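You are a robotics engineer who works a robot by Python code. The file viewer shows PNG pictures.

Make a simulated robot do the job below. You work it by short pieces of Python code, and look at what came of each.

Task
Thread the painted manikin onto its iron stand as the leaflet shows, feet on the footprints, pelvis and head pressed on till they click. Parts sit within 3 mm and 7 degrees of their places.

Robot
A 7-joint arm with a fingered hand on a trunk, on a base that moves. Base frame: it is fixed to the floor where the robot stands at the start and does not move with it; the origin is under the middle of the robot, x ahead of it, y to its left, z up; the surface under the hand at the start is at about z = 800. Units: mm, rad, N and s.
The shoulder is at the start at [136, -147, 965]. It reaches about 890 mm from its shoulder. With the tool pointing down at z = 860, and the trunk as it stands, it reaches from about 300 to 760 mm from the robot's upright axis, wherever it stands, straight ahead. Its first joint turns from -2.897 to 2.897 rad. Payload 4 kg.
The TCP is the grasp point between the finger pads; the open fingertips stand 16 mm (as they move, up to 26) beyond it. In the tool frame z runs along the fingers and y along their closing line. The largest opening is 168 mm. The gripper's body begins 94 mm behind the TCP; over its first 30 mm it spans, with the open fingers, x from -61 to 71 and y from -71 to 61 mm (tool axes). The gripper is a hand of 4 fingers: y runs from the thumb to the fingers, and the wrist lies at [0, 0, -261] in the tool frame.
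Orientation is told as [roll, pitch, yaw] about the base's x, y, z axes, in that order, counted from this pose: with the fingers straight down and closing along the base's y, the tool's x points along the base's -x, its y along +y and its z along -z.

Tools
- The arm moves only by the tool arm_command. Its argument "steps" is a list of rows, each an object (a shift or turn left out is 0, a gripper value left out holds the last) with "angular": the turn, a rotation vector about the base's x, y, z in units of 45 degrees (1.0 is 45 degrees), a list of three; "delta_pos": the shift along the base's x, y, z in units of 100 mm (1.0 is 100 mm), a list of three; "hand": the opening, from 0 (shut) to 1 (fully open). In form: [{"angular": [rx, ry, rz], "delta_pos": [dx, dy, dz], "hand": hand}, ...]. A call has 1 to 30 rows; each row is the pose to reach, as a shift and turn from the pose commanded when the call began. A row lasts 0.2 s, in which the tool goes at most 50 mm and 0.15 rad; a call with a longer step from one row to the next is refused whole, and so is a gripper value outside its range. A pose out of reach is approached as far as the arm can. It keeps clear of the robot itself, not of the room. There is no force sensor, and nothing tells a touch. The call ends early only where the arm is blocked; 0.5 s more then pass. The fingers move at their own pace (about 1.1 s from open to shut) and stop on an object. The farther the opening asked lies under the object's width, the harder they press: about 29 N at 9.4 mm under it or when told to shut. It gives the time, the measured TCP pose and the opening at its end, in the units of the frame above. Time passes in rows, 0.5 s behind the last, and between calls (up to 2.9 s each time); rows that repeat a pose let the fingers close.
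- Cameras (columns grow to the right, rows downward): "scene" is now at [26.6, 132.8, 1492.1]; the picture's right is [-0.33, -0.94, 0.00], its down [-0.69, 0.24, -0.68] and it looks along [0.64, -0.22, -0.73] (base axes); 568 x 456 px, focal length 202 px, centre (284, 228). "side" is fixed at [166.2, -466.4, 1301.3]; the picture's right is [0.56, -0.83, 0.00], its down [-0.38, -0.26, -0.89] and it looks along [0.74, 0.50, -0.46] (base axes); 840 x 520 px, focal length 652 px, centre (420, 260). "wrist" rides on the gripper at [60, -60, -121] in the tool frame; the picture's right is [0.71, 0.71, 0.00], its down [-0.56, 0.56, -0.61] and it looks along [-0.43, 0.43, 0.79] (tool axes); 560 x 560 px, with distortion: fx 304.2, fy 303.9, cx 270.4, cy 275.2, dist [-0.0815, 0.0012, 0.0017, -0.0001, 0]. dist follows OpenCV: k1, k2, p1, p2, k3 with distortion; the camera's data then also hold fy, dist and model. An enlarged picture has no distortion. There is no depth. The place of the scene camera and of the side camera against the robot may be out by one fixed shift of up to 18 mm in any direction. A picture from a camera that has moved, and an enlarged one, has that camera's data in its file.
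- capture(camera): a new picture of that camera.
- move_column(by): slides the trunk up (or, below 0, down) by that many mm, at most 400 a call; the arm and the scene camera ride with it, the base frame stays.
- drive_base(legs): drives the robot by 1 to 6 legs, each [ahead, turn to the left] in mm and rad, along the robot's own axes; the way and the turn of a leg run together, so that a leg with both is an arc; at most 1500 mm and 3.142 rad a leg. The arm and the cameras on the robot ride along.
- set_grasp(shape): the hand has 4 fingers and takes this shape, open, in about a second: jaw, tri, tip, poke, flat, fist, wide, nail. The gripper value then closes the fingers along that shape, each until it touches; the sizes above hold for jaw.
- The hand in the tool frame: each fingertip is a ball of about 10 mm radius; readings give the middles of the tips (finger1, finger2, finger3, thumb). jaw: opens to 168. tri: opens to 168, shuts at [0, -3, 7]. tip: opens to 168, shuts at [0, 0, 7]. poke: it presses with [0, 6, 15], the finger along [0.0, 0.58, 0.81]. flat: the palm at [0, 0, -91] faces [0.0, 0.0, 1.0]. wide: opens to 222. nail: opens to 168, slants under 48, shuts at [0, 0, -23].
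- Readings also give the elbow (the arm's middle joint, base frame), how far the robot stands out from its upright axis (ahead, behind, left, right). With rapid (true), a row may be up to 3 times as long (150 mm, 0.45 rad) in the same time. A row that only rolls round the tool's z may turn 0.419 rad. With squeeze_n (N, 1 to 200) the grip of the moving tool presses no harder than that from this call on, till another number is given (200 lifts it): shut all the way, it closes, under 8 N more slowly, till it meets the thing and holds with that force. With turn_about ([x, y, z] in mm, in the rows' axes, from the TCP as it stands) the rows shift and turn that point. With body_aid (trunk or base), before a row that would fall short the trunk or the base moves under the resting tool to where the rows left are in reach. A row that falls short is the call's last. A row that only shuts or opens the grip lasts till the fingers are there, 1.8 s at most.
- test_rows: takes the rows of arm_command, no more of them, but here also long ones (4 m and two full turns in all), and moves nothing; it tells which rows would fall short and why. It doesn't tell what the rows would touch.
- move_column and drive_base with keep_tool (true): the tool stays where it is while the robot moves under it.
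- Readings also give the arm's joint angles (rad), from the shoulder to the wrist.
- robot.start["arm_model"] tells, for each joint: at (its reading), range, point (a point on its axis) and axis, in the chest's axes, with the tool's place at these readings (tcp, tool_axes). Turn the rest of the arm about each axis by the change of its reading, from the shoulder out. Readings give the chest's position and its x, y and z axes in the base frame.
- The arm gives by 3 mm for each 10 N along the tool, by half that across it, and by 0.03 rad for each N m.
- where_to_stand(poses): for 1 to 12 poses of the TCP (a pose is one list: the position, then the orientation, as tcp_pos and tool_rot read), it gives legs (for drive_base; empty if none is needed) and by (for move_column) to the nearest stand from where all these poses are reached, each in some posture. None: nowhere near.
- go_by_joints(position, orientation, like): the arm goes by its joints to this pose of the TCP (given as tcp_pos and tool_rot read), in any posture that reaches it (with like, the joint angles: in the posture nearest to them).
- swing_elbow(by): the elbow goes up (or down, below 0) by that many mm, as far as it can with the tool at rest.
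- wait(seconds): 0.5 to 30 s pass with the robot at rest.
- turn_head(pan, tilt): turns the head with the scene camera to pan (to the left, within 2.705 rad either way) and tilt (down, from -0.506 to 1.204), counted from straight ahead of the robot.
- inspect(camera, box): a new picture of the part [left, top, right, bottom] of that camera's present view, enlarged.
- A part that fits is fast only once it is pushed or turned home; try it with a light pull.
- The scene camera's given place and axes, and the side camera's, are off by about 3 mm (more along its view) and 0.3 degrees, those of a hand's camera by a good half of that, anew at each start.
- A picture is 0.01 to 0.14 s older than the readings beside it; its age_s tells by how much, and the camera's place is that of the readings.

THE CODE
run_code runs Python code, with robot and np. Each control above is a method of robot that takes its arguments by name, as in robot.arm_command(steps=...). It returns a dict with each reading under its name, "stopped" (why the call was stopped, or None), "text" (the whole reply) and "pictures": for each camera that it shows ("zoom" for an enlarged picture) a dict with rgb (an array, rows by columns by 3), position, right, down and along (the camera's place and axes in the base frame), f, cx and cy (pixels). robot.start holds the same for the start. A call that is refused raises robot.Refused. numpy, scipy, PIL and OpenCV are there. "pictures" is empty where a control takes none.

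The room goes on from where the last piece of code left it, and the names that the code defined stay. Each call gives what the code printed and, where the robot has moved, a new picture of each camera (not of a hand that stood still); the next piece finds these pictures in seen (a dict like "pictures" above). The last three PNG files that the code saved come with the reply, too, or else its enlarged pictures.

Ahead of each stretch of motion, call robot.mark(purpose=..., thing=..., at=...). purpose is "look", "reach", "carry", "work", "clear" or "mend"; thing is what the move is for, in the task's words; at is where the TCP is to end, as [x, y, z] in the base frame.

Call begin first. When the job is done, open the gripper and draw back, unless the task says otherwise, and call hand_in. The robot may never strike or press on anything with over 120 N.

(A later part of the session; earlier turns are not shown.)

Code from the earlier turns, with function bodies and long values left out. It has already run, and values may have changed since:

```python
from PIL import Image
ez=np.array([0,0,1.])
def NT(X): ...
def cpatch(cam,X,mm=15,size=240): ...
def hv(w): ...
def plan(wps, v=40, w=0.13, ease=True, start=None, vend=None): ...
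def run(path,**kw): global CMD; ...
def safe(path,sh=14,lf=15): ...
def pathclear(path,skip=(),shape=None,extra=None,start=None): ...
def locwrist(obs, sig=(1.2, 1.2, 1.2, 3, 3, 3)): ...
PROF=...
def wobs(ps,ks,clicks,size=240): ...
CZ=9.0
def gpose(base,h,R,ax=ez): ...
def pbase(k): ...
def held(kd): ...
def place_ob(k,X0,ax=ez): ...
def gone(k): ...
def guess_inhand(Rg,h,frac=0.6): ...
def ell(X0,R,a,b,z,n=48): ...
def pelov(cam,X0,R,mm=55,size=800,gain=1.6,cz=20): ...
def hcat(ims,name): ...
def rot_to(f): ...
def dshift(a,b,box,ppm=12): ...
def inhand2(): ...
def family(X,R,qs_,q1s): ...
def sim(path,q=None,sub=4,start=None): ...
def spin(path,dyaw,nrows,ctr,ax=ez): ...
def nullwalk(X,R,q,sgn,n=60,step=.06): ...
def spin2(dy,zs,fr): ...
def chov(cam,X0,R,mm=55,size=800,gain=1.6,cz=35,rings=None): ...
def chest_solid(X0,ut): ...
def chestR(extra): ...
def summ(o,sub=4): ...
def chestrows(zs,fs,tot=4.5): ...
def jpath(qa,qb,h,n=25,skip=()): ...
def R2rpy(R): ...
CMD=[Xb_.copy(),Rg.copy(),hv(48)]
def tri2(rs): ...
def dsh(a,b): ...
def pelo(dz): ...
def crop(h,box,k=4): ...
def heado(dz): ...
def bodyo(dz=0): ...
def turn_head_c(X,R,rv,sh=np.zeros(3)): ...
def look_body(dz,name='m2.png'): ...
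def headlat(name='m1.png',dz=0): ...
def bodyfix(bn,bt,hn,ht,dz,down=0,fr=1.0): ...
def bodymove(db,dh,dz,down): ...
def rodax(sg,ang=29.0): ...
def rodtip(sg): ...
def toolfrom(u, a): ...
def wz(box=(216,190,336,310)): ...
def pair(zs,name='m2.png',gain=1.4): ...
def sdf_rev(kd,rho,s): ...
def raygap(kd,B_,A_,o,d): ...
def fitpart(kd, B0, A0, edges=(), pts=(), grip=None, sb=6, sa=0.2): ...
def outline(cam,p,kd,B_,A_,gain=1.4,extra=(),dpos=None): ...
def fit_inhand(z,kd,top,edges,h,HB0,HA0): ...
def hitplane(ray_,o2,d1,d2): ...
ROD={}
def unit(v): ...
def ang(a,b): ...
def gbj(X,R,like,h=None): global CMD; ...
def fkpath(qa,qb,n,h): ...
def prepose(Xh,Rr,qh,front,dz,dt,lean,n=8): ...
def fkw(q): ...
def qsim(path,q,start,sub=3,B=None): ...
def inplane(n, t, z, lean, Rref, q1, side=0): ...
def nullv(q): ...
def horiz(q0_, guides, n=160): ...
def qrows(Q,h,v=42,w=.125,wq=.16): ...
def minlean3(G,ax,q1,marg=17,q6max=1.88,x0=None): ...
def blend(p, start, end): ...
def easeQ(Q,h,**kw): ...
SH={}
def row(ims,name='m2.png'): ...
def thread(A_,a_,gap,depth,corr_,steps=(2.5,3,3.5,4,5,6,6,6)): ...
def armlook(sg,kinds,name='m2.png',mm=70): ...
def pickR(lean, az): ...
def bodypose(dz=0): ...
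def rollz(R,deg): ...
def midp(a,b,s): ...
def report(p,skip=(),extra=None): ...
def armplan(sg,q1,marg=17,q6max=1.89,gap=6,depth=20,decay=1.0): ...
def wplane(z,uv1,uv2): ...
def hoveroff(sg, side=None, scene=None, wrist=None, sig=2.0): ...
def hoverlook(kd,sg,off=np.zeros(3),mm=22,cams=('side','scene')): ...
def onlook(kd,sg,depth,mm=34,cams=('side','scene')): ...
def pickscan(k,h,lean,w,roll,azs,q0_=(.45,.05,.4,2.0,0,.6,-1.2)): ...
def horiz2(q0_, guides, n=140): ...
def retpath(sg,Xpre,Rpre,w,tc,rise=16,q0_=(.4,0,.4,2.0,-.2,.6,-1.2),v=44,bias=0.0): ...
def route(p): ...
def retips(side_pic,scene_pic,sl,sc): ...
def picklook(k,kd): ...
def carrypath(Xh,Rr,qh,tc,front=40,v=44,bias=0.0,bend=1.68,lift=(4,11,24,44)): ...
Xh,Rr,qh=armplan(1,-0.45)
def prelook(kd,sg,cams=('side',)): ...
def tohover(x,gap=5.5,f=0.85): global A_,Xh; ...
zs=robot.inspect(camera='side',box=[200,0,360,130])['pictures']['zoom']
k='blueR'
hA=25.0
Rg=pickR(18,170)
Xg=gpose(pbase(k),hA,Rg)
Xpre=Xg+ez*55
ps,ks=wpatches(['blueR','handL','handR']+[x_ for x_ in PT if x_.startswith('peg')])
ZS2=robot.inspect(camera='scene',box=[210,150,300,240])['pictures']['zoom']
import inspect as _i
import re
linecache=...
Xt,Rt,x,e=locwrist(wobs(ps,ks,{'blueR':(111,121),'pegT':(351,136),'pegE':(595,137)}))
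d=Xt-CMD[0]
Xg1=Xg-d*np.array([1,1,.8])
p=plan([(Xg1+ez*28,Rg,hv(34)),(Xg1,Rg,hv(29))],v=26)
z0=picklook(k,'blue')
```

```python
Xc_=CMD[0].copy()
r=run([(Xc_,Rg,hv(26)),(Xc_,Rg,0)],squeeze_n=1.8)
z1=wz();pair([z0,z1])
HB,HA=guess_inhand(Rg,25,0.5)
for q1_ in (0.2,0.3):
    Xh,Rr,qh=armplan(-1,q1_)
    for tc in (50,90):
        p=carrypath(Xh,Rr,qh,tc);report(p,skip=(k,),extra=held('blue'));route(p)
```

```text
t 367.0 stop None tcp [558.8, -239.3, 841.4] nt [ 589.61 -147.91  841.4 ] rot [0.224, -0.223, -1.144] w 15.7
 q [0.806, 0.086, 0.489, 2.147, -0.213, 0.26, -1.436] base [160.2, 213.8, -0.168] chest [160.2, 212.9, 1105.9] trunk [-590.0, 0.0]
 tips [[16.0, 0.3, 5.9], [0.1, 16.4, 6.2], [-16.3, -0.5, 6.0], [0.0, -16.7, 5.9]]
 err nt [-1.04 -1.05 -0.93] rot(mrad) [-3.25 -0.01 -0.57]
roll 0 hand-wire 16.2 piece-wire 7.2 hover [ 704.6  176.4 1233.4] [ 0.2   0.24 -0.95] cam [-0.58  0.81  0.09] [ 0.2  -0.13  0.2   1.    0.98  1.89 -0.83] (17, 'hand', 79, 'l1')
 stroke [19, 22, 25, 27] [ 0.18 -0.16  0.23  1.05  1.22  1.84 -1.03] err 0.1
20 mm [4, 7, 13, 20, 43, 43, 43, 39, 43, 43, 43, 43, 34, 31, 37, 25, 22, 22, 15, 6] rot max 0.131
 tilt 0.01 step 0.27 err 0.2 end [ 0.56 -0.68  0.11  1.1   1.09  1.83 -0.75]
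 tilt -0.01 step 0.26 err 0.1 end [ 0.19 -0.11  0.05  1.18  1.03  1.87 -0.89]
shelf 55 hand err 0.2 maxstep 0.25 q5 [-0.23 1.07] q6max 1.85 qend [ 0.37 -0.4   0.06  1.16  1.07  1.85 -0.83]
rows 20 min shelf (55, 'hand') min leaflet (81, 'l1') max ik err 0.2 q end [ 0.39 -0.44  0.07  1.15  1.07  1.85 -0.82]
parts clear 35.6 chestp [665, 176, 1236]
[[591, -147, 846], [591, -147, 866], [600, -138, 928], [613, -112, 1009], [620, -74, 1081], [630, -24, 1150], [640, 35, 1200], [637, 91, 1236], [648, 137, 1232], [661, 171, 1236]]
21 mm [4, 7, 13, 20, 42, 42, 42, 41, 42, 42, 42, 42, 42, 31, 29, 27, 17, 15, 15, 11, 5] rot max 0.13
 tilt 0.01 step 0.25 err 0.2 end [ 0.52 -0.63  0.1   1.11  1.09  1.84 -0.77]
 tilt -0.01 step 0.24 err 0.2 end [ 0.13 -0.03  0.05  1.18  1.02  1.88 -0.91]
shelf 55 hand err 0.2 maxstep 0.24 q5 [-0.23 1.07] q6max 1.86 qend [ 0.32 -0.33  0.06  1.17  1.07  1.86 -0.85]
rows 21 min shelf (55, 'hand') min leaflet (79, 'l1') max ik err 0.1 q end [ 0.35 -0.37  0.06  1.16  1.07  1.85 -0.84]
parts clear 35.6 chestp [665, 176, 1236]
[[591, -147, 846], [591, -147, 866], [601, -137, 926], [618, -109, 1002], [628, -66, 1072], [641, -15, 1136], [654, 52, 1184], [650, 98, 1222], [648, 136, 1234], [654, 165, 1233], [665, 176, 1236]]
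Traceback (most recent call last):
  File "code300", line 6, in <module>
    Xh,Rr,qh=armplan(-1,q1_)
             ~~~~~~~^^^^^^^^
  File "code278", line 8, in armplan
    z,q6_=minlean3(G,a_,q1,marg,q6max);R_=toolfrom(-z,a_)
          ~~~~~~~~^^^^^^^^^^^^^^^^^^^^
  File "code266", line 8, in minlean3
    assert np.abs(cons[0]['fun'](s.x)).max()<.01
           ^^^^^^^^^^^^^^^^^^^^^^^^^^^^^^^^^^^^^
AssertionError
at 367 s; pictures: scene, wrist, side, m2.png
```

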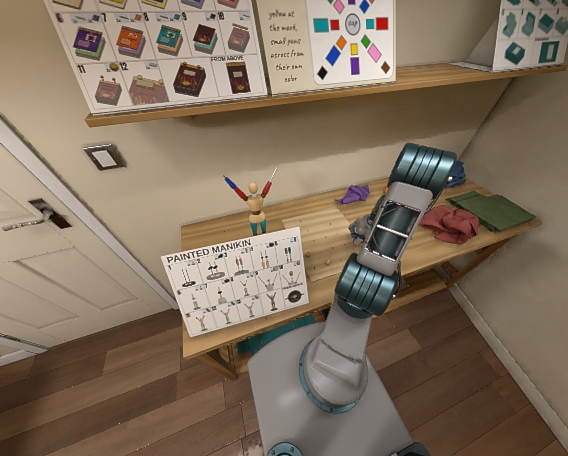

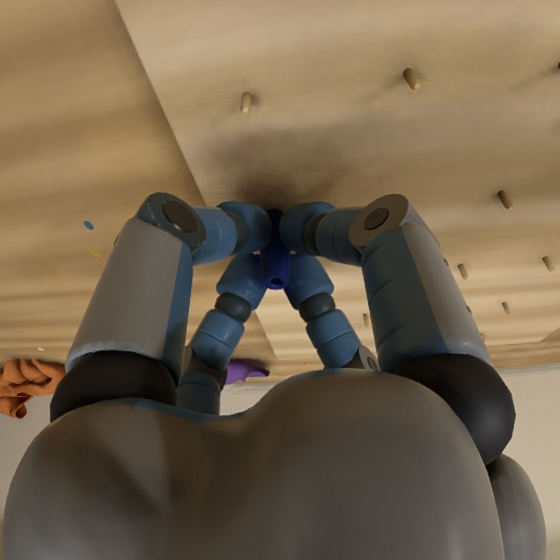

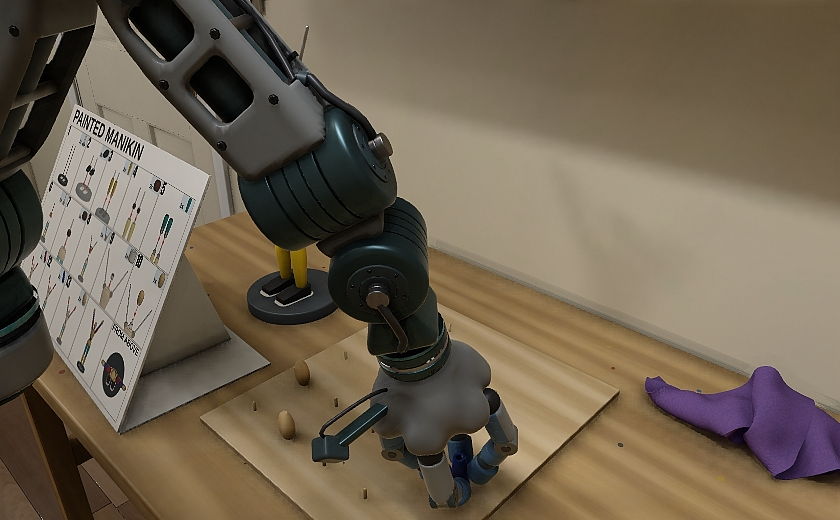

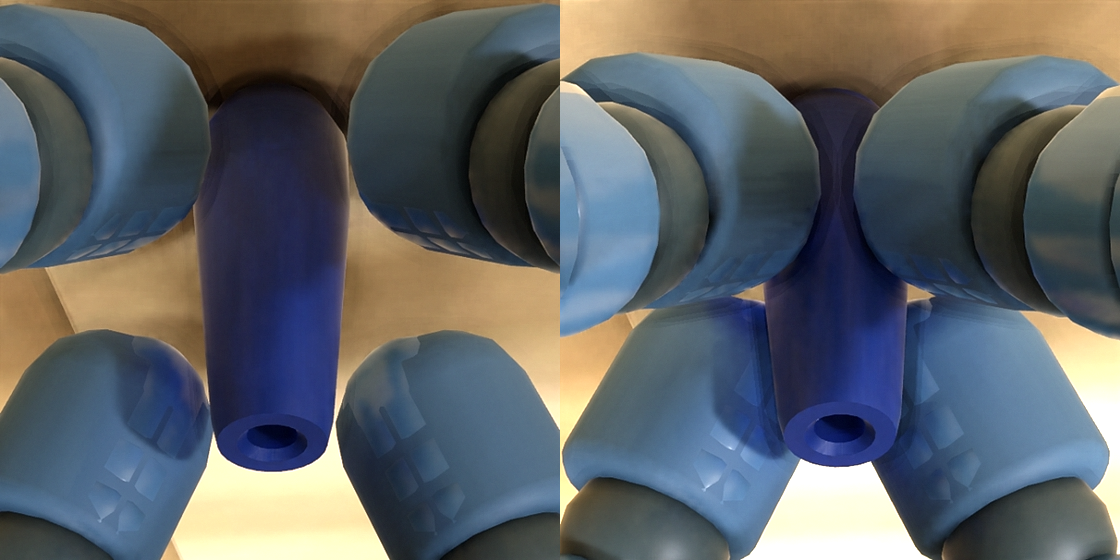

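```python
p=carrypath(Xh,Rr,qh,90);report(p,skip=(k,),extra=held('blue'))
gone(k);sg=-1;kd='blue';T_,a_=ROD[sg]
robot.mark(purpose='carry',thing='blue forearm',at=[float(x_) for x_ in Xh])
r=run(p)
PP=prelook(kd,sg,cams=('side','scene'))
```

```text
21 mm [4, 7, 13, 20, 42, 42, 42, 41, 42, 42, 42, 42, 42, 31, 29, 27, 17, 15, 15, 11, 5] rot max 0.13
 tilt 0.01 step 0.25 err 0.2 end [ 0.52 -0.63  0.1   1.11  1.09  1.84 -0.77]
 tilt -0.01 step 0.24 err 0.2 end [ 0.13 -0.03  0.05  1.18  1.02  1.88 -0.91]
shelf 55 hand err 0.2 maxstep 0.24 q5 [-0.23 1.07] q6max 1.86 qend [ 0.32 -0.33  0.06  1.17  1.07  1.86 -0.85]
rows 21 min shelf (55, 'hand') min leaflet (79, 'l1') max ik err 0.1 q end [ 0.35 -0.37  0.06  1.16  1.07  1.85 -0.84]
parts clear 35.6 chestp [665, 176, 1236]
t 371.6 stop None tcp [684.1, 67.9, 1237.0] nt [ 664.75  175.24 1237.  ] rot [0.166, 0.281, -1.892] w 16.3
 q [0.316, -0.318, 0.058, 1.166, 1.082, 1.852, -0.864] base [160.2, 213.8, -0.168] chest [159.4, 213.2, 1105.5] trunk [-590.0, 0.0]
 tips [[16.0, 0.3, 5.9], [0.1, 16.4, 6.2], [-16.3, -0.5, 6.0], [0.0, -16.7, 5.9]]
 err nt [ 0.15 -1.2   0.56] rot(mrad) [-0.82 -5.9  -4.6 ]
(56, 'hand', 84, 'l1')
at 372 s; pictures: scene, wrist, side, m2.png
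```

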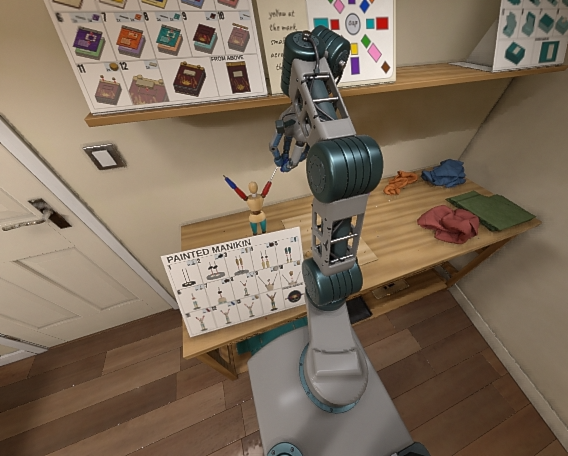

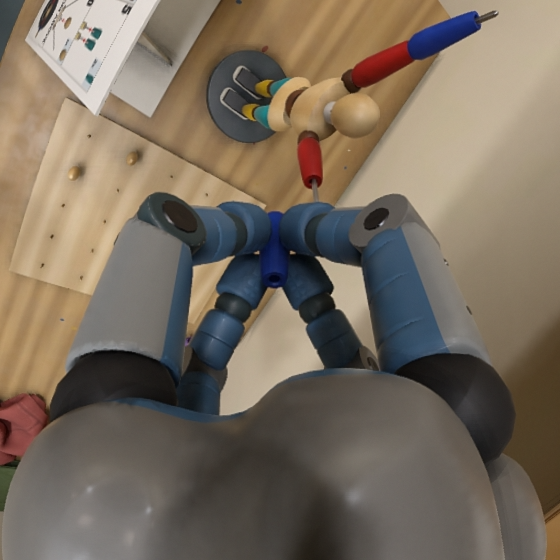

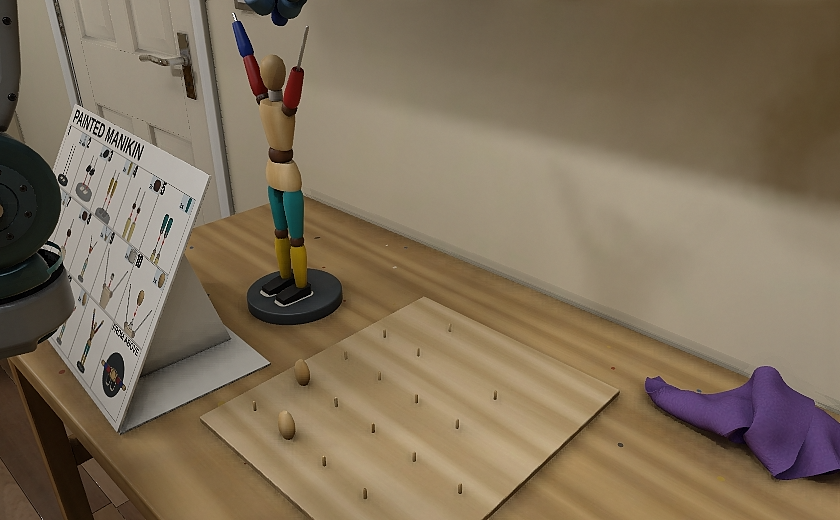

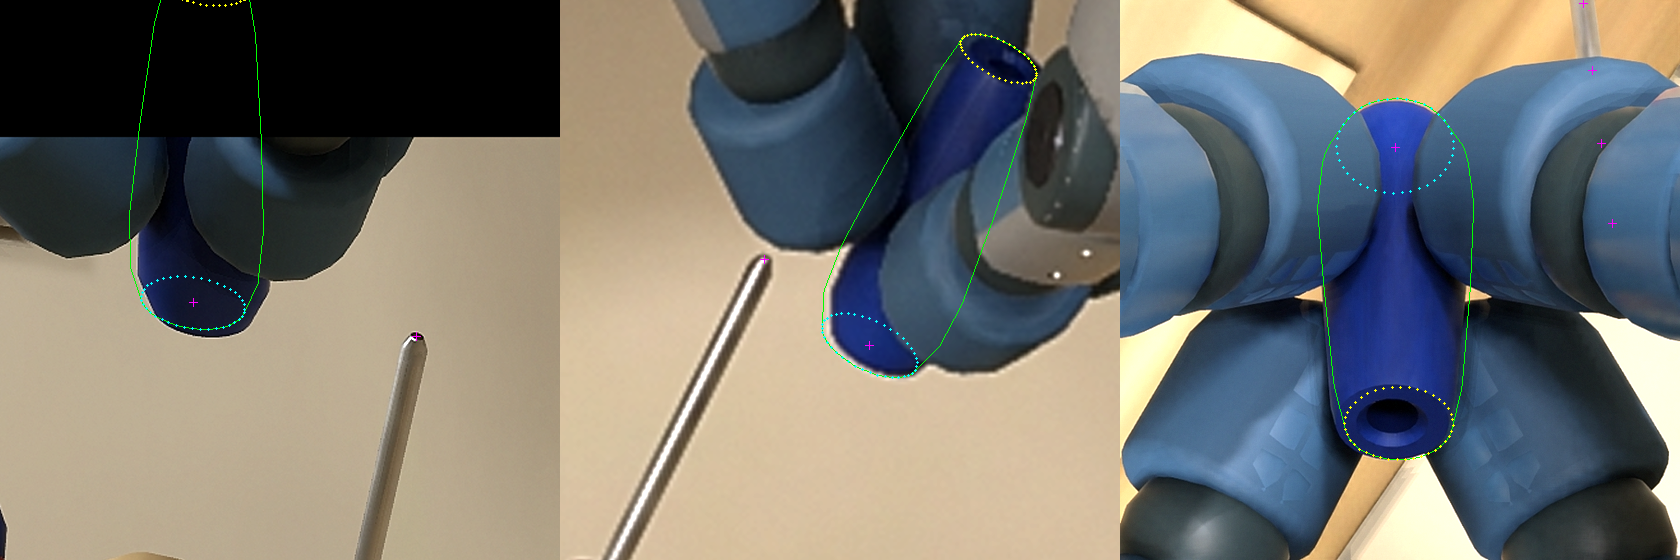

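```python
HB,HA,im=fit_inhand(PP['in'],kd,(274,422),[(258,105),(294,105),(205,300),(215,400),(348,298),(338,400)],25,HB,HA);im.save('m1.png')
x,g,lat=hoveroff(-1,side=(PP['side'],204,310),scene=(PP['scene'],316,344))
r=tohover(x,gap=6)
HP=hoverlook(kd,-1,off=x*0.85,cams=('side','scene'))
```

```text
fit res [ 0.2 -0.2 -0.4  0.1 -0.5  1.1 -0.   0.6 -0.3  0.  -0.1 -0.  -0.1]
in hand: B [ 2.6 -2.1 33.6] A [-0.11  0.08 -0.99] lean 7.7 grip h 24.9
true-cmd [ 0.3  -0.92 -0.95] reading says [ 0.39 -1.25  0.58] res [ 0.1 -0.1  0.3 -0.3  0.1 -0.5] | gap 13.7 lateral [-37.92   1.48  -4.94] piece-wire 8.6
[ 703.59  177.59 1234.15] shelf 17 hand err 0.1 maxstep 0.07 q5 [0.97 1.08] q6max 1.88 qend [ 0.3  -0.29  0.21  0.99  0.98  1.88 -0.77]
t 372.7 stop None tcp [721.7, 63.2, 1234.4] nt [ 702.62  176.55 1234.4 ] rot [0.159, 0.279, -1.891] w 16.0
 q [0.298, -0.284, 0.202, 0.993, 0.977, 1.874, -0.773] base [160.2, 213.8, -0.168] chest [159.5, 213.1, 1105.5] trunk [-590.0, 0.0]
 tips [[16.0, 0.3, 5.9], [0.1, 16.4, 6.2], [-16.3, -0.5, 6.0], [0.0, -16.7, 5.9]]
 err nt [-0.97 -1.04  0.25] rot(mrad) [-1.72  1.05 -1.66]
at 373 s; pictures: scene, wrist, side, m1.png, m2.png
```

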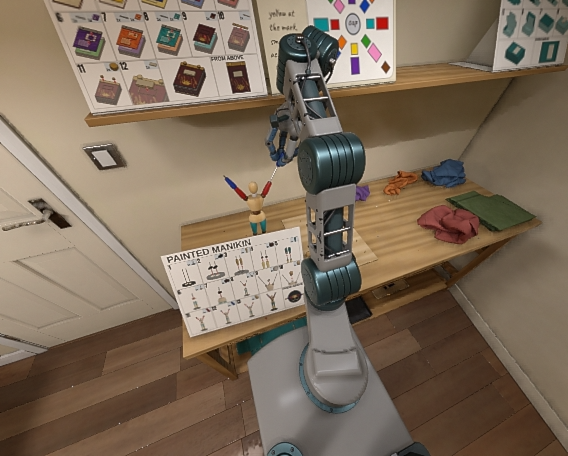

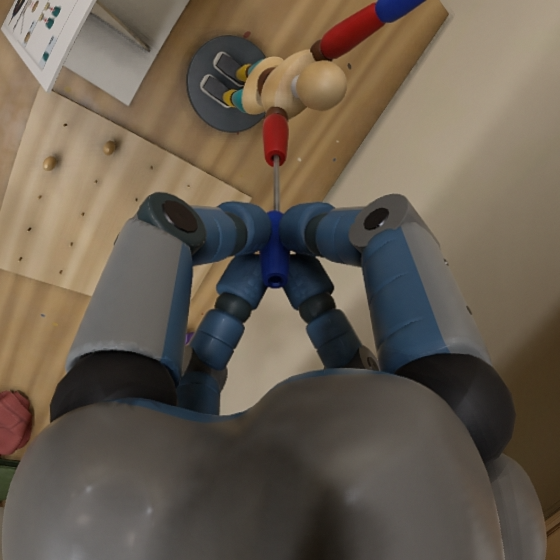

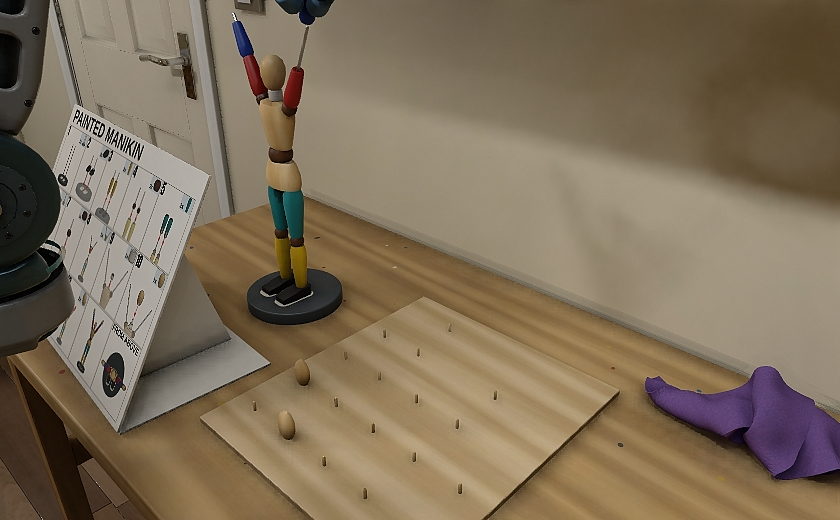

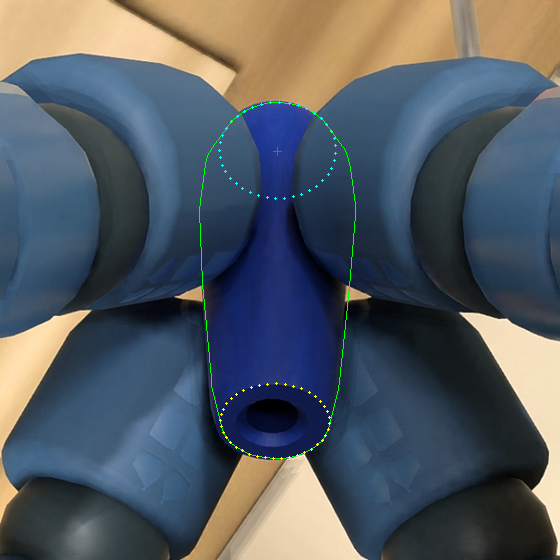

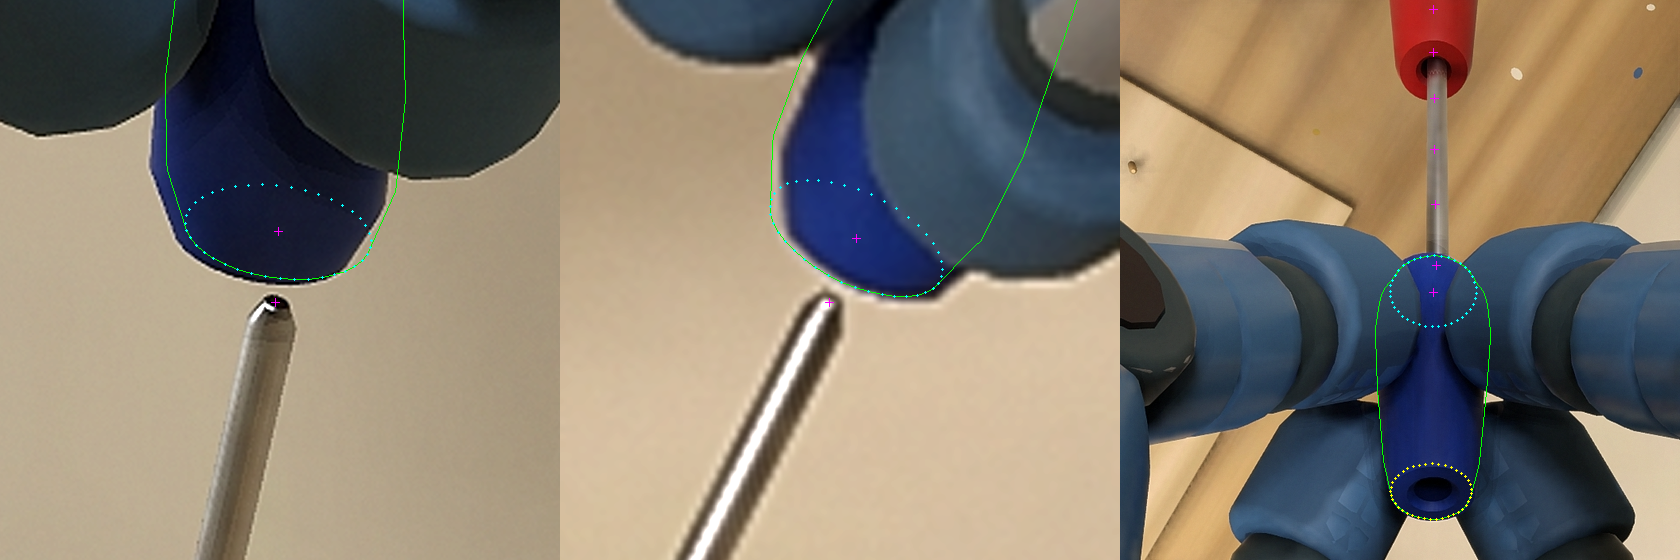

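```python
x,g,lat=hoveroff(-1,side=(HP['side'],264,235),scene=(HP['scene'],303,237),wrist=(HP['wrist'],(318,230)))
A_=CMD[1]@HA
assert np.linalg.norm(lat)<2.5
p=thread(A_,a_,g,20,-lat*0.9)
print(len(p),summ(sim(p)))
robot.mark(purpose='carry',thing='blue forearm',at=[float(x_) for x_ in p[-1][0]])
r=run(p,squeeze_n=1.3)
P_=onlook(kd,-1,20,cams=('side','scene'));S=bodypose()
```

```text
true-cmd [-1.   -0.71 -0.76] reading says [-0.98 -1.1   0.23] res [ 0.4 -0.3  0.7 -0.4  0.6 -1.1  0.2] | gap 6.2 lateral [-1.23  0.14 -0.13] piece-wire 8.6
7 shelf 17 hand err 0.1 maxstep 0.06 q5 [0.98 1.22] q6max 1.88 qend [ 0.29 -0.33  0.24  1.03  1.22  1.83 -0.98]
t 374.4 stop None tcp [729.3, 71.4, 1210.0] nt [ 708.83  185.85 1210.  ] rot [0.16, 0.278, -1.89] w 15.9
 q [0.295, -0.337, 0.234, 1.035, 1.234, 1.826, -0.984] base [160.2, 213.8, -0.168] chest [159.5, 213.1, 1105.5] trunk [-590.0, 0.0]
 tips [[16.0, 0.3, 5.9], [-0.5, 16.3, 6.9], [-16.3, -0.5, 6.0], [0.0, -16.7, 5.9]]
 err nt [ 0.89 -1.3  -0.21] rot(mrad) [-2.86  0.26 -0.93]
body vs clicked (across, up): [(0.0, 0.0), (0.0, 0.0), (-0.17, 0.0), (0.33, -0.17)]
at 374 s; pictures: scene, wrist, side, m2.png
```

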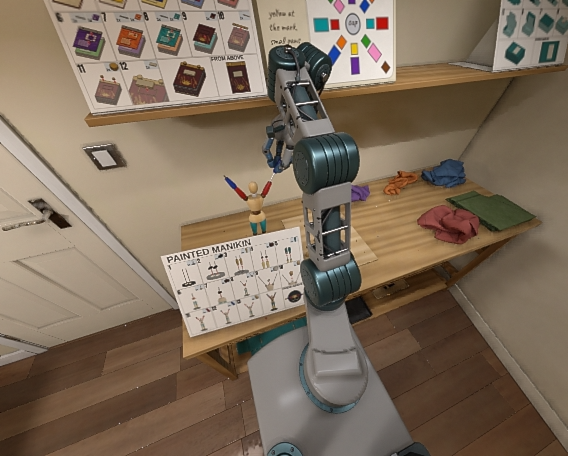

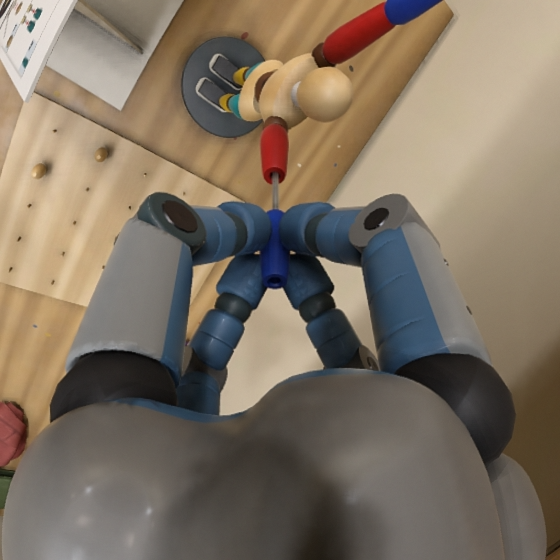

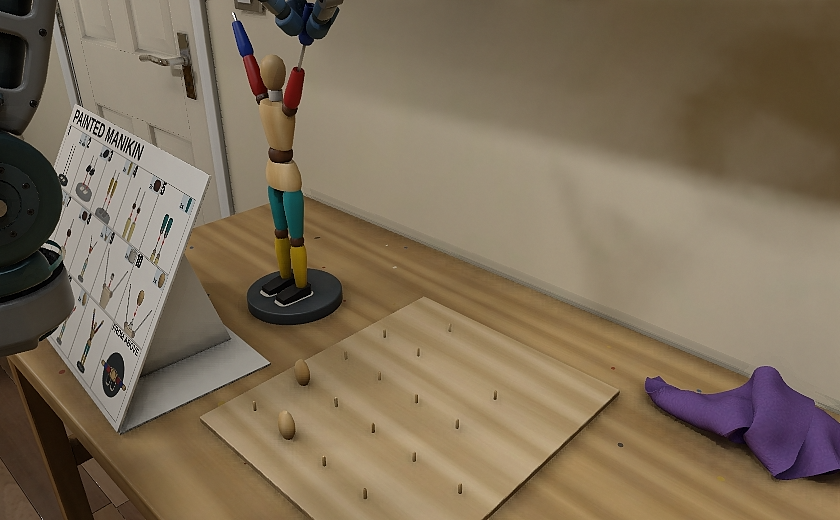

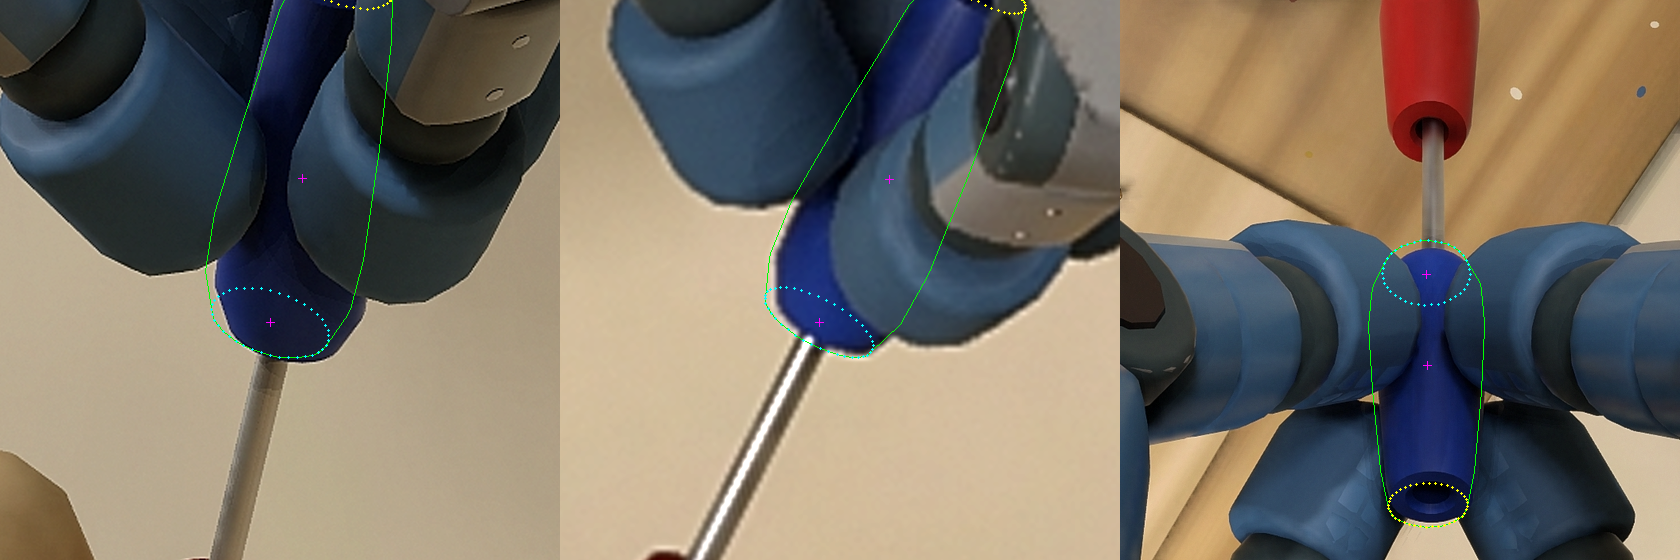

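```python
robot.mark(purpose='clear',thing='blue forearm',at=[float(x_) for x_ in CMD[0]])
r=run([(CMD[0],CMD[1],hv(32))],squeeze_n=8)
S=bodypose()
zs=robot.inspect(camera='side',box=[200,0,360,130])['pictures']['zoom'];Image.fromarray(np.clip(zs['rgb']*1.4,0,255).astype(np.uint8)).save('m3.png')
place_ob('blueR',SH[-1]+ROD[-1][1]*52,ROD[-1][1])
zh=robot.inspect(camera='side',box=[240,345,350,455])['pictures']['zoom']
print(PROF['hand'],NT(pbase('handL')),NT(pbase('handR')))
ims=[outline('side',cpatch('side',pbase(k_)+ez*16,26,560),'hand',pbase(k_),ez) for k_ in ('handL','handR')];row(ims)
zl=robot.inspect(camera='scene',box=[175,260,310,340])['pictures']['zoom'];Image.fromarray(zl['rgb']).save('m1.png')
```

```text
t 375.6 stop None tcp [729.1, 71.4, 1210.0] nt [ 708.63  185.81 1210.  ] rot [0.16, 0.278, -1.89] w 32.4
 q [0.295, -0.337, 0.234, 1.035, 1.23, 1.826, -0.981] base [160.2, 213.8, -0.168] chest [159.4, 213.1, 1105.5] trunk [-590.0, 0.0]
 tips [[24.8, 0.0, 6.4], [0.2, 26.2, 7.0], [-24.4, 0.5, 6.5], [0.0, -25.3, 5.9]]
 err nt [ 0.69 -1.33 -0.21] rot(mrad) [-2.86  0.26 -0.93]
body vs clicked (across, up): [(0.0, 0.0), (0.0, 0.0), (-0.17, 0.0), (0.17, 0.0)]
([0, 7, 15, 22, 30, 33], [5, 8, 9, 8.3, 5.5, 2.5]) [594.47  99.86 807.3 ] [526.16  38.19 807.3 ]
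at 376 s; pictures: scene, wrist, side, m3.png, m2.png, m1.png
```

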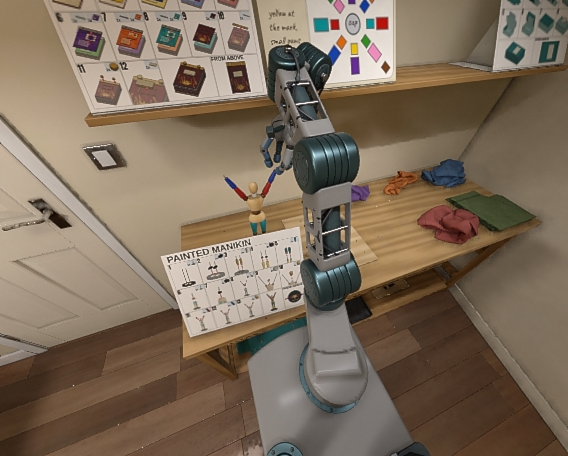

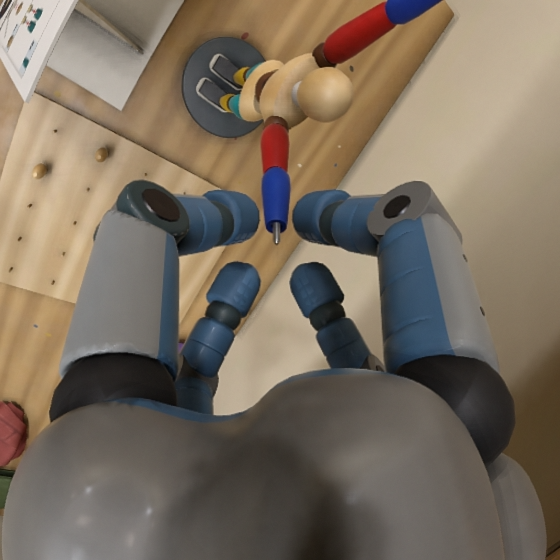

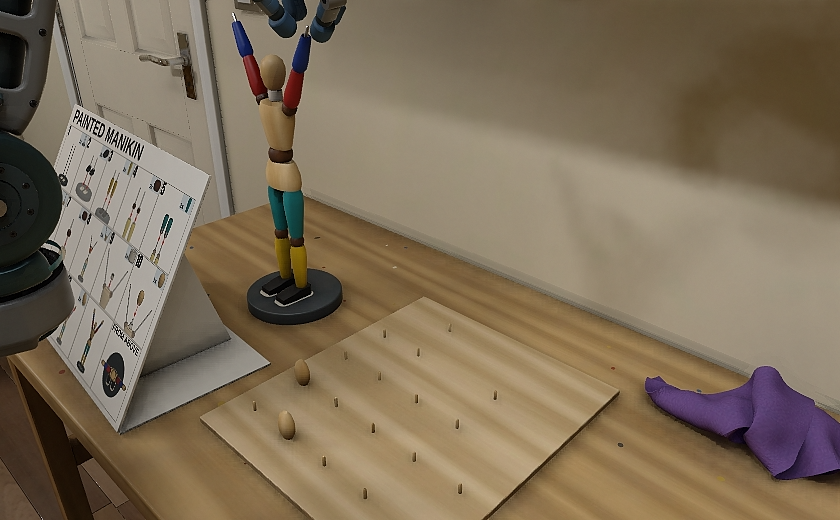

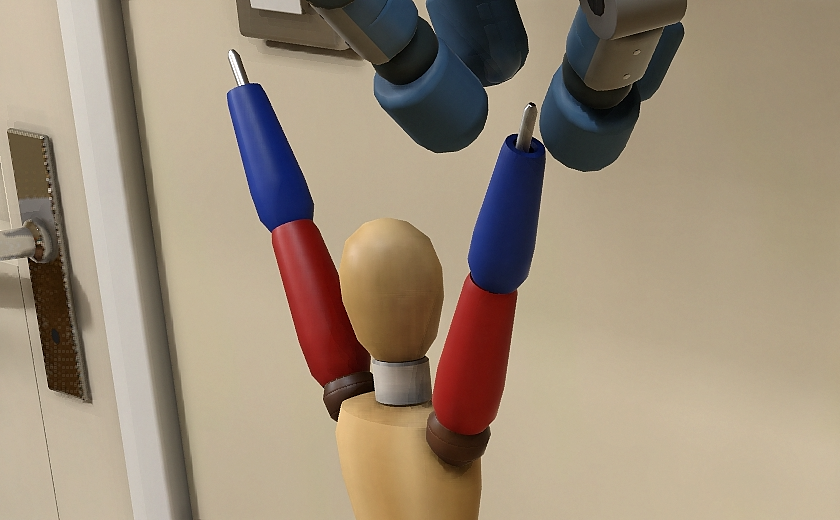

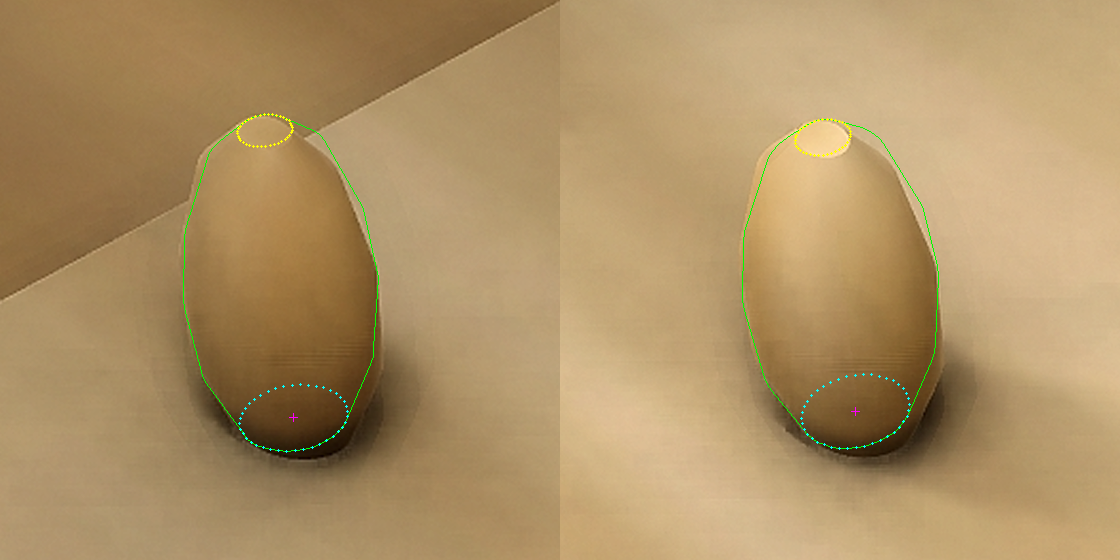

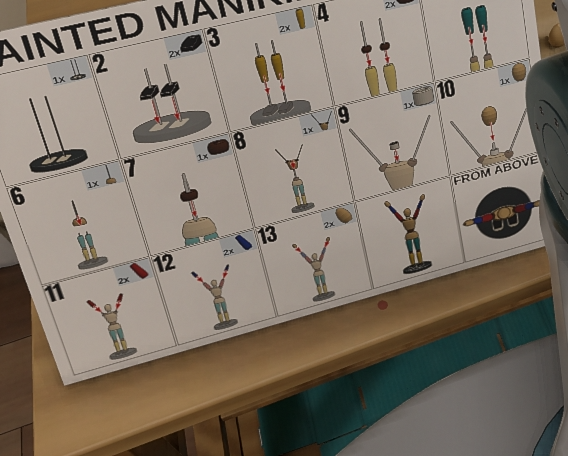

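```python
PROF['hand']=([0,3,8,17,28,32,33],[6,7.5,9.1,9.2,6.6,3.6,2.3])
ims=[outline('side',cpatch('side',pbase(k_)+ez*16,26,560),'hand',pbase(k_),ez) for k_ in ('handL','handR')];row(ims)
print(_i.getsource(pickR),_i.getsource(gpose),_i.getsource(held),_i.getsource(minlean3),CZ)
for k_ in ('handL','handR'):
    print('roll0');pickscan(k_,18,18,30,0,(140,160,180,200,220))
    print('roll90');pickscan(k_,18,18,30,90,(230,250,270,290))
```

```text
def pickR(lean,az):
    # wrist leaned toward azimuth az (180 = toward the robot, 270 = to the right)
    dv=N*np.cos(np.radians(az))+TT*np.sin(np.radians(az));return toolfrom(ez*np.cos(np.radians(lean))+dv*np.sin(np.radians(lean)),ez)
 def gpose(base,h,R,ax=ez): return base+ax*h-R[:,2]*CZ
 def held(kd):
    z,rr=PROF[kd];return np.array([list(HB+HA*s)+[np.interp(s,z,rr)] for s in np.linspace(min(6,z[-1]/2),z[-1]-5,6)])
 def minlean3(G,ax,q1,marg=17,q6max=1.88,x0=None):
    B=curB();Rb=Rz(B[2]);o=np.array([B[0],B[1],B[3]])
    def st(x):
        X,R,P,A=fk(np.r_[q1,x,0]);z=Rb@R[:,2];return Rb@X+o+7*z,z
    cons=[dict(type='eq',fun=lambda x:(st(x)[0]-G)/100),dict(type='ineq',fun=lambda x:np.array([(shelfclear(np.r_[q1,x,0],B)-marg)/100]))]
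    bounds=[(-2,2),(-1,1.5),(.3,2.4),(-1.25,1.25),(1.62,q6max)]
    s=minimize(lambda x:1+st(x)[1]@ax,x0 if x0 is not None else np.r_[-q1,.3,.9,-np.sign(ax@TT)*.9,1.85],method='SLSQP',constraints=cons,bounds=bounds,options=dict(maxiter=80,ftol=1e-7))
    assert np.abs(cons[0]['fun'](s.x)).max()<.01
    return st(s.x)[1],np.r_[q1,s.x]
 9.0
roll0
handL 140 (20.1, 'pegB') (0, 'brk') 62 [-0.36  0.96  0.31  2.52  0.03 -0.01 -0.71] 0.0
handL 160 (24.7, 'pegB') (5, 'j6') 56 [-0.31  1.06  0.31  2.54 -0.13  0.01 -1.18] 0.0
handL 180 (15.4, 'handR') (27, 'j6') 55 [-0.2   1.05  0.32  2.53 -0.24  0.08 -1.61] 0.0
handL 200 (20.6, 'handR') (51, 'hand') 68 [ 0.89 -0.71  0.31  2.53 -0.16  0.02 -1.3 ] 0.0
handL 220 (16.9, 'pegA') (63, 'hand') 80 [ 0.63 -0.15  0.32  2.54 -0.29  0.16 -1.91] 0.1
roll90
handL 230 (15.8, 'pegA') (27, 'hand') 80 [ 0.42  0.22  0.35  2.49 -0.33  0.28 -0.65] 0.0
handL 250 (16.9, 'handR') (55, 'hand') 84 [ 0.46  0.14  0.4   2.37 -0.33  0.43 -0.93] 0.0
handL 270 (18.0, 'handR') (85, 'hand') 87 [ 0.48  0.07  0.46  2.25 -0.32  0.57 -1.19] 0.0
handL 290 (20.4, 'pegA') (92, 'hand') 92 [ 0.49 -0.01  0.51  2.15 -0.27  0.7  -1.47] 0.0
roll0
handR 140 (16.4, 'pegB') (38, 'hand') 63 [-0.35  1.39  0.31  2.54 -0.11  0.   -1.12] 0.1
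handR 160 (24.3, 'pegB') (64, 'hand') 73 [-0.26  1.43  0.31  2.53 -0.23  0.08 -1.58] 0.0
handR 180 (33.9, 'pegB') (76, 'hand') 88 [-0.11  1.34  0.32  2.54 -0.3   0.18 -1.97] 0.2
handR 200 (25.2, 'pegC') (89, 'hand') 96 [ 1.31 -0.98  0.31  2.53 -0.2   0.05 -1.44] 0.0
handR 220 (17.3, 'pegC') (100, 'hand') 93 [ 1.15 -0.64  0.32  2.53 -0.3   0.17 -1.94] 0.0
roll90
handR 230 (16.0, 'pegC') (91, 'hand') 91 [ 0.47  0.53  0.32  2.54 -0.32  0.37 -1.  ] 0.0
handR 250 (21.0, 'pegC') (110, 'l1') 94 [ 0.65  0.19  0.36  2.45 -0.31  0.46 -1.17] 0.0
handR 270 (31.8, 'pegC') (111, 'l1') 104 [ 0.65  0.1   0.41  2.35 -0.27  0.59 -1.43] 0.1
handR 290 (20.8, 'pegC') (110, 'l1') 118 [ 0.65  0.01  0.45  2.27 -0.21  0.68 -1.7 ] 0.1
at 376 s; pictures: m2.png
```

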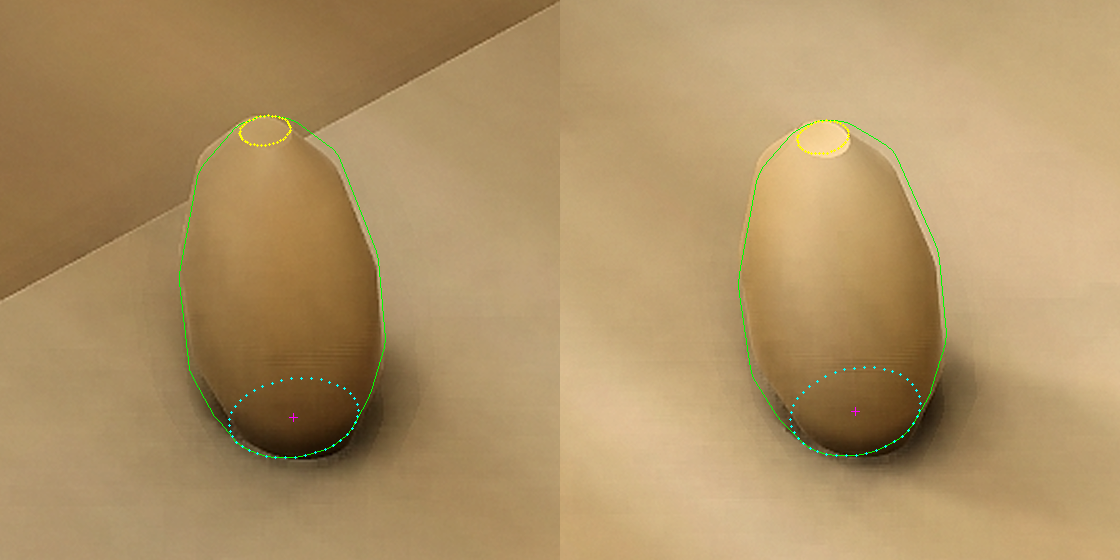

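```python
print([ (j['range']) for j in robot.start['arm_model']['joints']] if 'joints' in robot.start['arm_model'] else robot.start['arm_model'].keys())
for lean in (14,17):
    print(lean);pickscan('handL',17,lean,30,0,(215,225,235,245,255),q0_=(.5,.05,.4,2.3,-.2,.3,-2));pickscan('handR',17,lean,30,90,(260,270,280))
for sg_,roll,q1_ in ((1,90,-.45),(-1,0,.2)):
    R_=rollz(pickR(17,270),roll);HB,HA=guess_inhand(R_,17,0.7);armplan(sg_,q1_,depth=12)
```

```text
dict_keys(['at', 'range', 'point', 'axis', 'slides', 'tcp', 'tool_axes'])
14
handL 215 (19.3, 'pegA') (56, 'j6') 82 [ 0.54 -0.1   0.3   2.54 -0.22  0.19 -1.79] 0.2
handL 225 (17.3, 'pegA') (64, 'j6') 81 [ 0.47  0.03  0.32  2.5  -0.24  0.25 -2.02] 0.0
handL 235 (17.6, 'pegA') (67, 'hand') 80 [ 0.5  -0.01  0.34  2.45 -0.26  0.31 -2.17] 0.1
handL 245 (20.3, 'pegA') (71, 'hand') 81 [ 0.53 -0.05  0.37  2.41 -0.26  0.37 -2.32] 0.2
handL 255 (18.9, 'handR') (75, 'hand') 82 [ 0.55 -0.09  0.39  2.36 -0.26  0.43 -2.46] 0.0
handR 260 (27.4, 'pegC') (106, 'l1') 95 [ 0.61  0.13  0.35  2.44 -0.23  0.48 -1.28] 0.2
handR 270 (32.6, 'pegC') (107, 'l1') 100 [ 0.62  0.09  0.36  2.4  -0.21  0.53 -1.42] 0.1
handR 280 (27.2, 'pegC') (107, 'l1') 107 [ 0.63  0.05  0.38  2.37 -0.19  0.57 -1.56] 0.1
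17
handL 215 (18.1, 'pegA') (60, 'hand') 81 [ 0.7  -0.32  0.31  2.54 -0.25  0.13 -1.74] 0.0
handL 225 (15.8, 'pegA') (65, 'hand') 80 [ 0.51  0.04  0.33  2.51 -0.3   0.22 -2.06] 0.0
handL 235 (16.0, 'pegA') (70, 'hand') 81 [ 0.54  0.    0.36  2.46 -0.31  0.29 -2.2 ] 0.1
handL 245 (18.7, 'pegA') (74, 'hand') 82 [ 0.57 -0.04  0.39  2.4  -0.32  0.37 -2.35] 0.0
handL 255 (15.5, 'handR') (79, 'hand') 84 [ 0.59 -0.08  0.42  2.34 -0.32  0.44 -2.48] 0.0
handR 260 (26.0, 'pegC') (109, 'l1') 97 [ 0.64  0.14  0.38  2.41 -0.28  0.51 -1.29] 0.2
handR 270 (31.7, 'pegC') (110, 'l1') 103 [ 0.65  0.1   0.4   2.37 -0.25  0.57 -1.43] 0.1
handR 280 (25.9, 'pegC') (110, 'l1') 110 [ 0.65  0.05  0.42  2.32 -0.23  0.62 -1.56] 0.0
roll 90 hand-wire 23.9 piece-wire 12.0 hover [ 717.1  371.3 1226. ] [ 0.28 -0.24 -0.93] cam [-0.58  0.73 -0.36] [-0.45  0.25  0.32  0.87 -1.13  1.89  1.36] (17, 'hand', 96, 'l1')
 stroke [19, 21, 24, 26] [-0.45  0.28  0.33  0.9  -1.29  1.86  1.5 ] err 0.0
roll 0 hand-wire 15.5 piece-wire 3.6 hover [ 706.5  178.3 1225.7] [ 0.18  0.25 -0.95] cam [-0.55  0.83  0.11] [ 0.2  -0.14  0.22  1.    0.99  1.89 -0.8 ] (17, 'hand', 79, 'l1')
 stroke [20, 22, 24, 25] [ 0.18 -0.16  0.24  1.04  1.16  1.86 -0.94] err 0.0
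at 376 s; pictures: none, as the robot has not moved
```

```python
k='handR';hA=17.5;Rg=rollz(pickR(22,270),90);Xg=gpose(pbase(k),hA,Rg);Xpre=Xg+ez*50
pickscan(k,hA,22,30,90,(270,))
for tc in (110,130):
    for bias in (0.002,.006):
        p=retpath(-1,Xpre,Rg,34,tc,q0_=(.65,.1,.42,2.3,-.3,.62,-1.43),bias=bias);print(tc,bias);report(p);route(p);pathclear(p[3:],start=p[2])
```

```text
handR 270 (30.3, 'pegC') (115, 'l1') 108 [ 0.68  0.11  0.46  2.3  -0.33  0.64 -1.43] 0.1
110 0.002
20 mm [7, 10, 21, 27, 17, 12, 12, 18, 17, 19, 29, 39, 41, 43, 43, 43, 43, 43, 28, 12] rot max 0.129
 tilt 0.01 step 0.24 err 0.2 end [ 0.98 -0.32  0.33  2.25 -0.43  0.76 -1.19]
 tilt -0.01 step 0.25 err 0.2 end [ 0.53  0.36  0.29  2.29 -0.34  0.82 -1.46]
shelf 23 hand err 0.2 maxstep 0.24 q5 [-0.39 1.23] q6max 1.85 qend [ 0.76  0.01  0.29  2.3  -0.39  0.78 -1.32]
rows 20 min shelf (23, 'hand') min leaflet (57, 'fing') max ik err 0.2 q end [ 0.73  0.06  0.29  2.3  -0.38  0.79 -1.34]
parts clear 13.8 chestp [708, 186, 1212]
[[708, 184, 1217], [681, 178, 1227], [647, 153, 1228], [644, 130, 1236], [659, 110, 1213], [675, 94, 1171], [663, 75, 1095], [626, 60, 1018], [581, 46, 945], [534, 36, 892]]
parts clear 23.4 chestp [673, 174, 1227]
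110 0.006
20 mm [7, 10, 21, 27, 17, 12, 12, 18, 17, 19, 29, 39, 41, 43, 43, 43, 43, 43, 28, 12] rot max 0.128
 tilt 0.01 step 0.28 err 0.1 end [ 1.07 -0.45  0.35  2.22 -0.44  0.76 -1.14]
 tilt -0.01 step 0.24 err 0.1 end [ 0.62  0.22  0.28  2.31 -0.36  0.8  -1.41]
shelf 23 hand err 0.2 maxstep 0.24 q5 [-0.40 1.23] q6max 1.85 qend [ 0.85 -0.13  0.3   2.29 -0.4   0.77 -1.27]
rows 20 min shelf (23, 'hand') min leaflet (58, 'fing') max ik err 0.2 q end [ 0.83 -0.1   0.3   2.29 -0.4   0.77 -1.28]
parts clear 13.8 chestp [708, 186, 1212]
[[708, 184, 1217], [681, 178, 1227], [647, 153, 1228], [644, 130, 1236], [659, 110, 1213], [675, 94, 1171], [663, 75, 1095], [626, 60, 1018], [581, 46, 945], [534, 36, 892]]
parts clear 23.4 chestp [673, 174, 1227]
130 0.002
20 mm [7, 10, 21, 25, 14, 9, 9, 15, 17, 20, 28, 42, 43, 44, 44, 44, 44, 44, 29, 12] rot max 0.129
 tilt 0.01 step 0.27 err 0.1 end [ 1.   -0.35  0.33  2.25 -0.43  0.76 -1.18]
 tilt -0.01 step 0.25 err 0.2 end [ 0.54  0.33  0.29  2.3  -0.35  0.82 -1.45]
shelf 23 hand err 0.2 maxstep 0.24 q5 [-0.39 1.23] q6max 1.85 qend [ 0.78 -0.02  0.29  2.3  -0.39  0.78 -1.31]
rows 20 min shelf (23, 'hand') min leaflet (54, 'fing') max ik err 0.2 q end [ 0.75  0.02  0.29  2.3  -0.38  0.79 -1.33]
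parts clear 13.8 chestp [708, 186, 1212]
[[708, 184, 1217], [681, 178, 1227], [648, 160, 1228], [647, 144, 1236], [663, 130, 1213], [679, 111, 1173], [666, 85, 1093], [628, 67, 1017], [582, 49, 945], [535, 37, 892]]
parts clear 22.6 chestp [673, 175, 1227]
130 0.006
20 mm [7, 10, 21, 25, 14, 9, 9, 15, 17, 20, 28, 42, 43, 44, 44, 44, 44, 44, 29, 12] rot max 0.129
 tilt 0.01 step 0.31 err 0.2 end [ 1.09 -0.49  0.35  2.21 -0.45  0.76 -1.13]
 tilt -0.01 step 0.24 err 0.1 end [ 0.64  0.19  0.28  2.31 -0.36  0.8  -1.4 ]
shelf 23 hand err 0.2 maxstep 0.24 q5 [-0.40 1.23] q6max 1.85 qend [ 0.87 -0.16  0.3   2.29 -0.4   0.77 -1.26]
rows 20 min shelf (23, 'hand') min leaflet (54, 'fing') max ik err 0.2 q end [ 0.85 -0.14  0.3   2.29 -0.4   0.77 -1.27]
parts clear 13.8 chestp [708, 186, 1212]
[[708, 184, 1217], [681, 178, 1227], [648, 160, 1228], [647, 144, 1236], [663, 130, 1213], [679, 111, 1173], [666, 85, 1093], [628, 67, 1017], [582, 49, 945], [535, 37, 892]]
parts clear 22.6 chestp [673, 175, 1227]
at 376 s; pictures: none, as the robot has not moved
```

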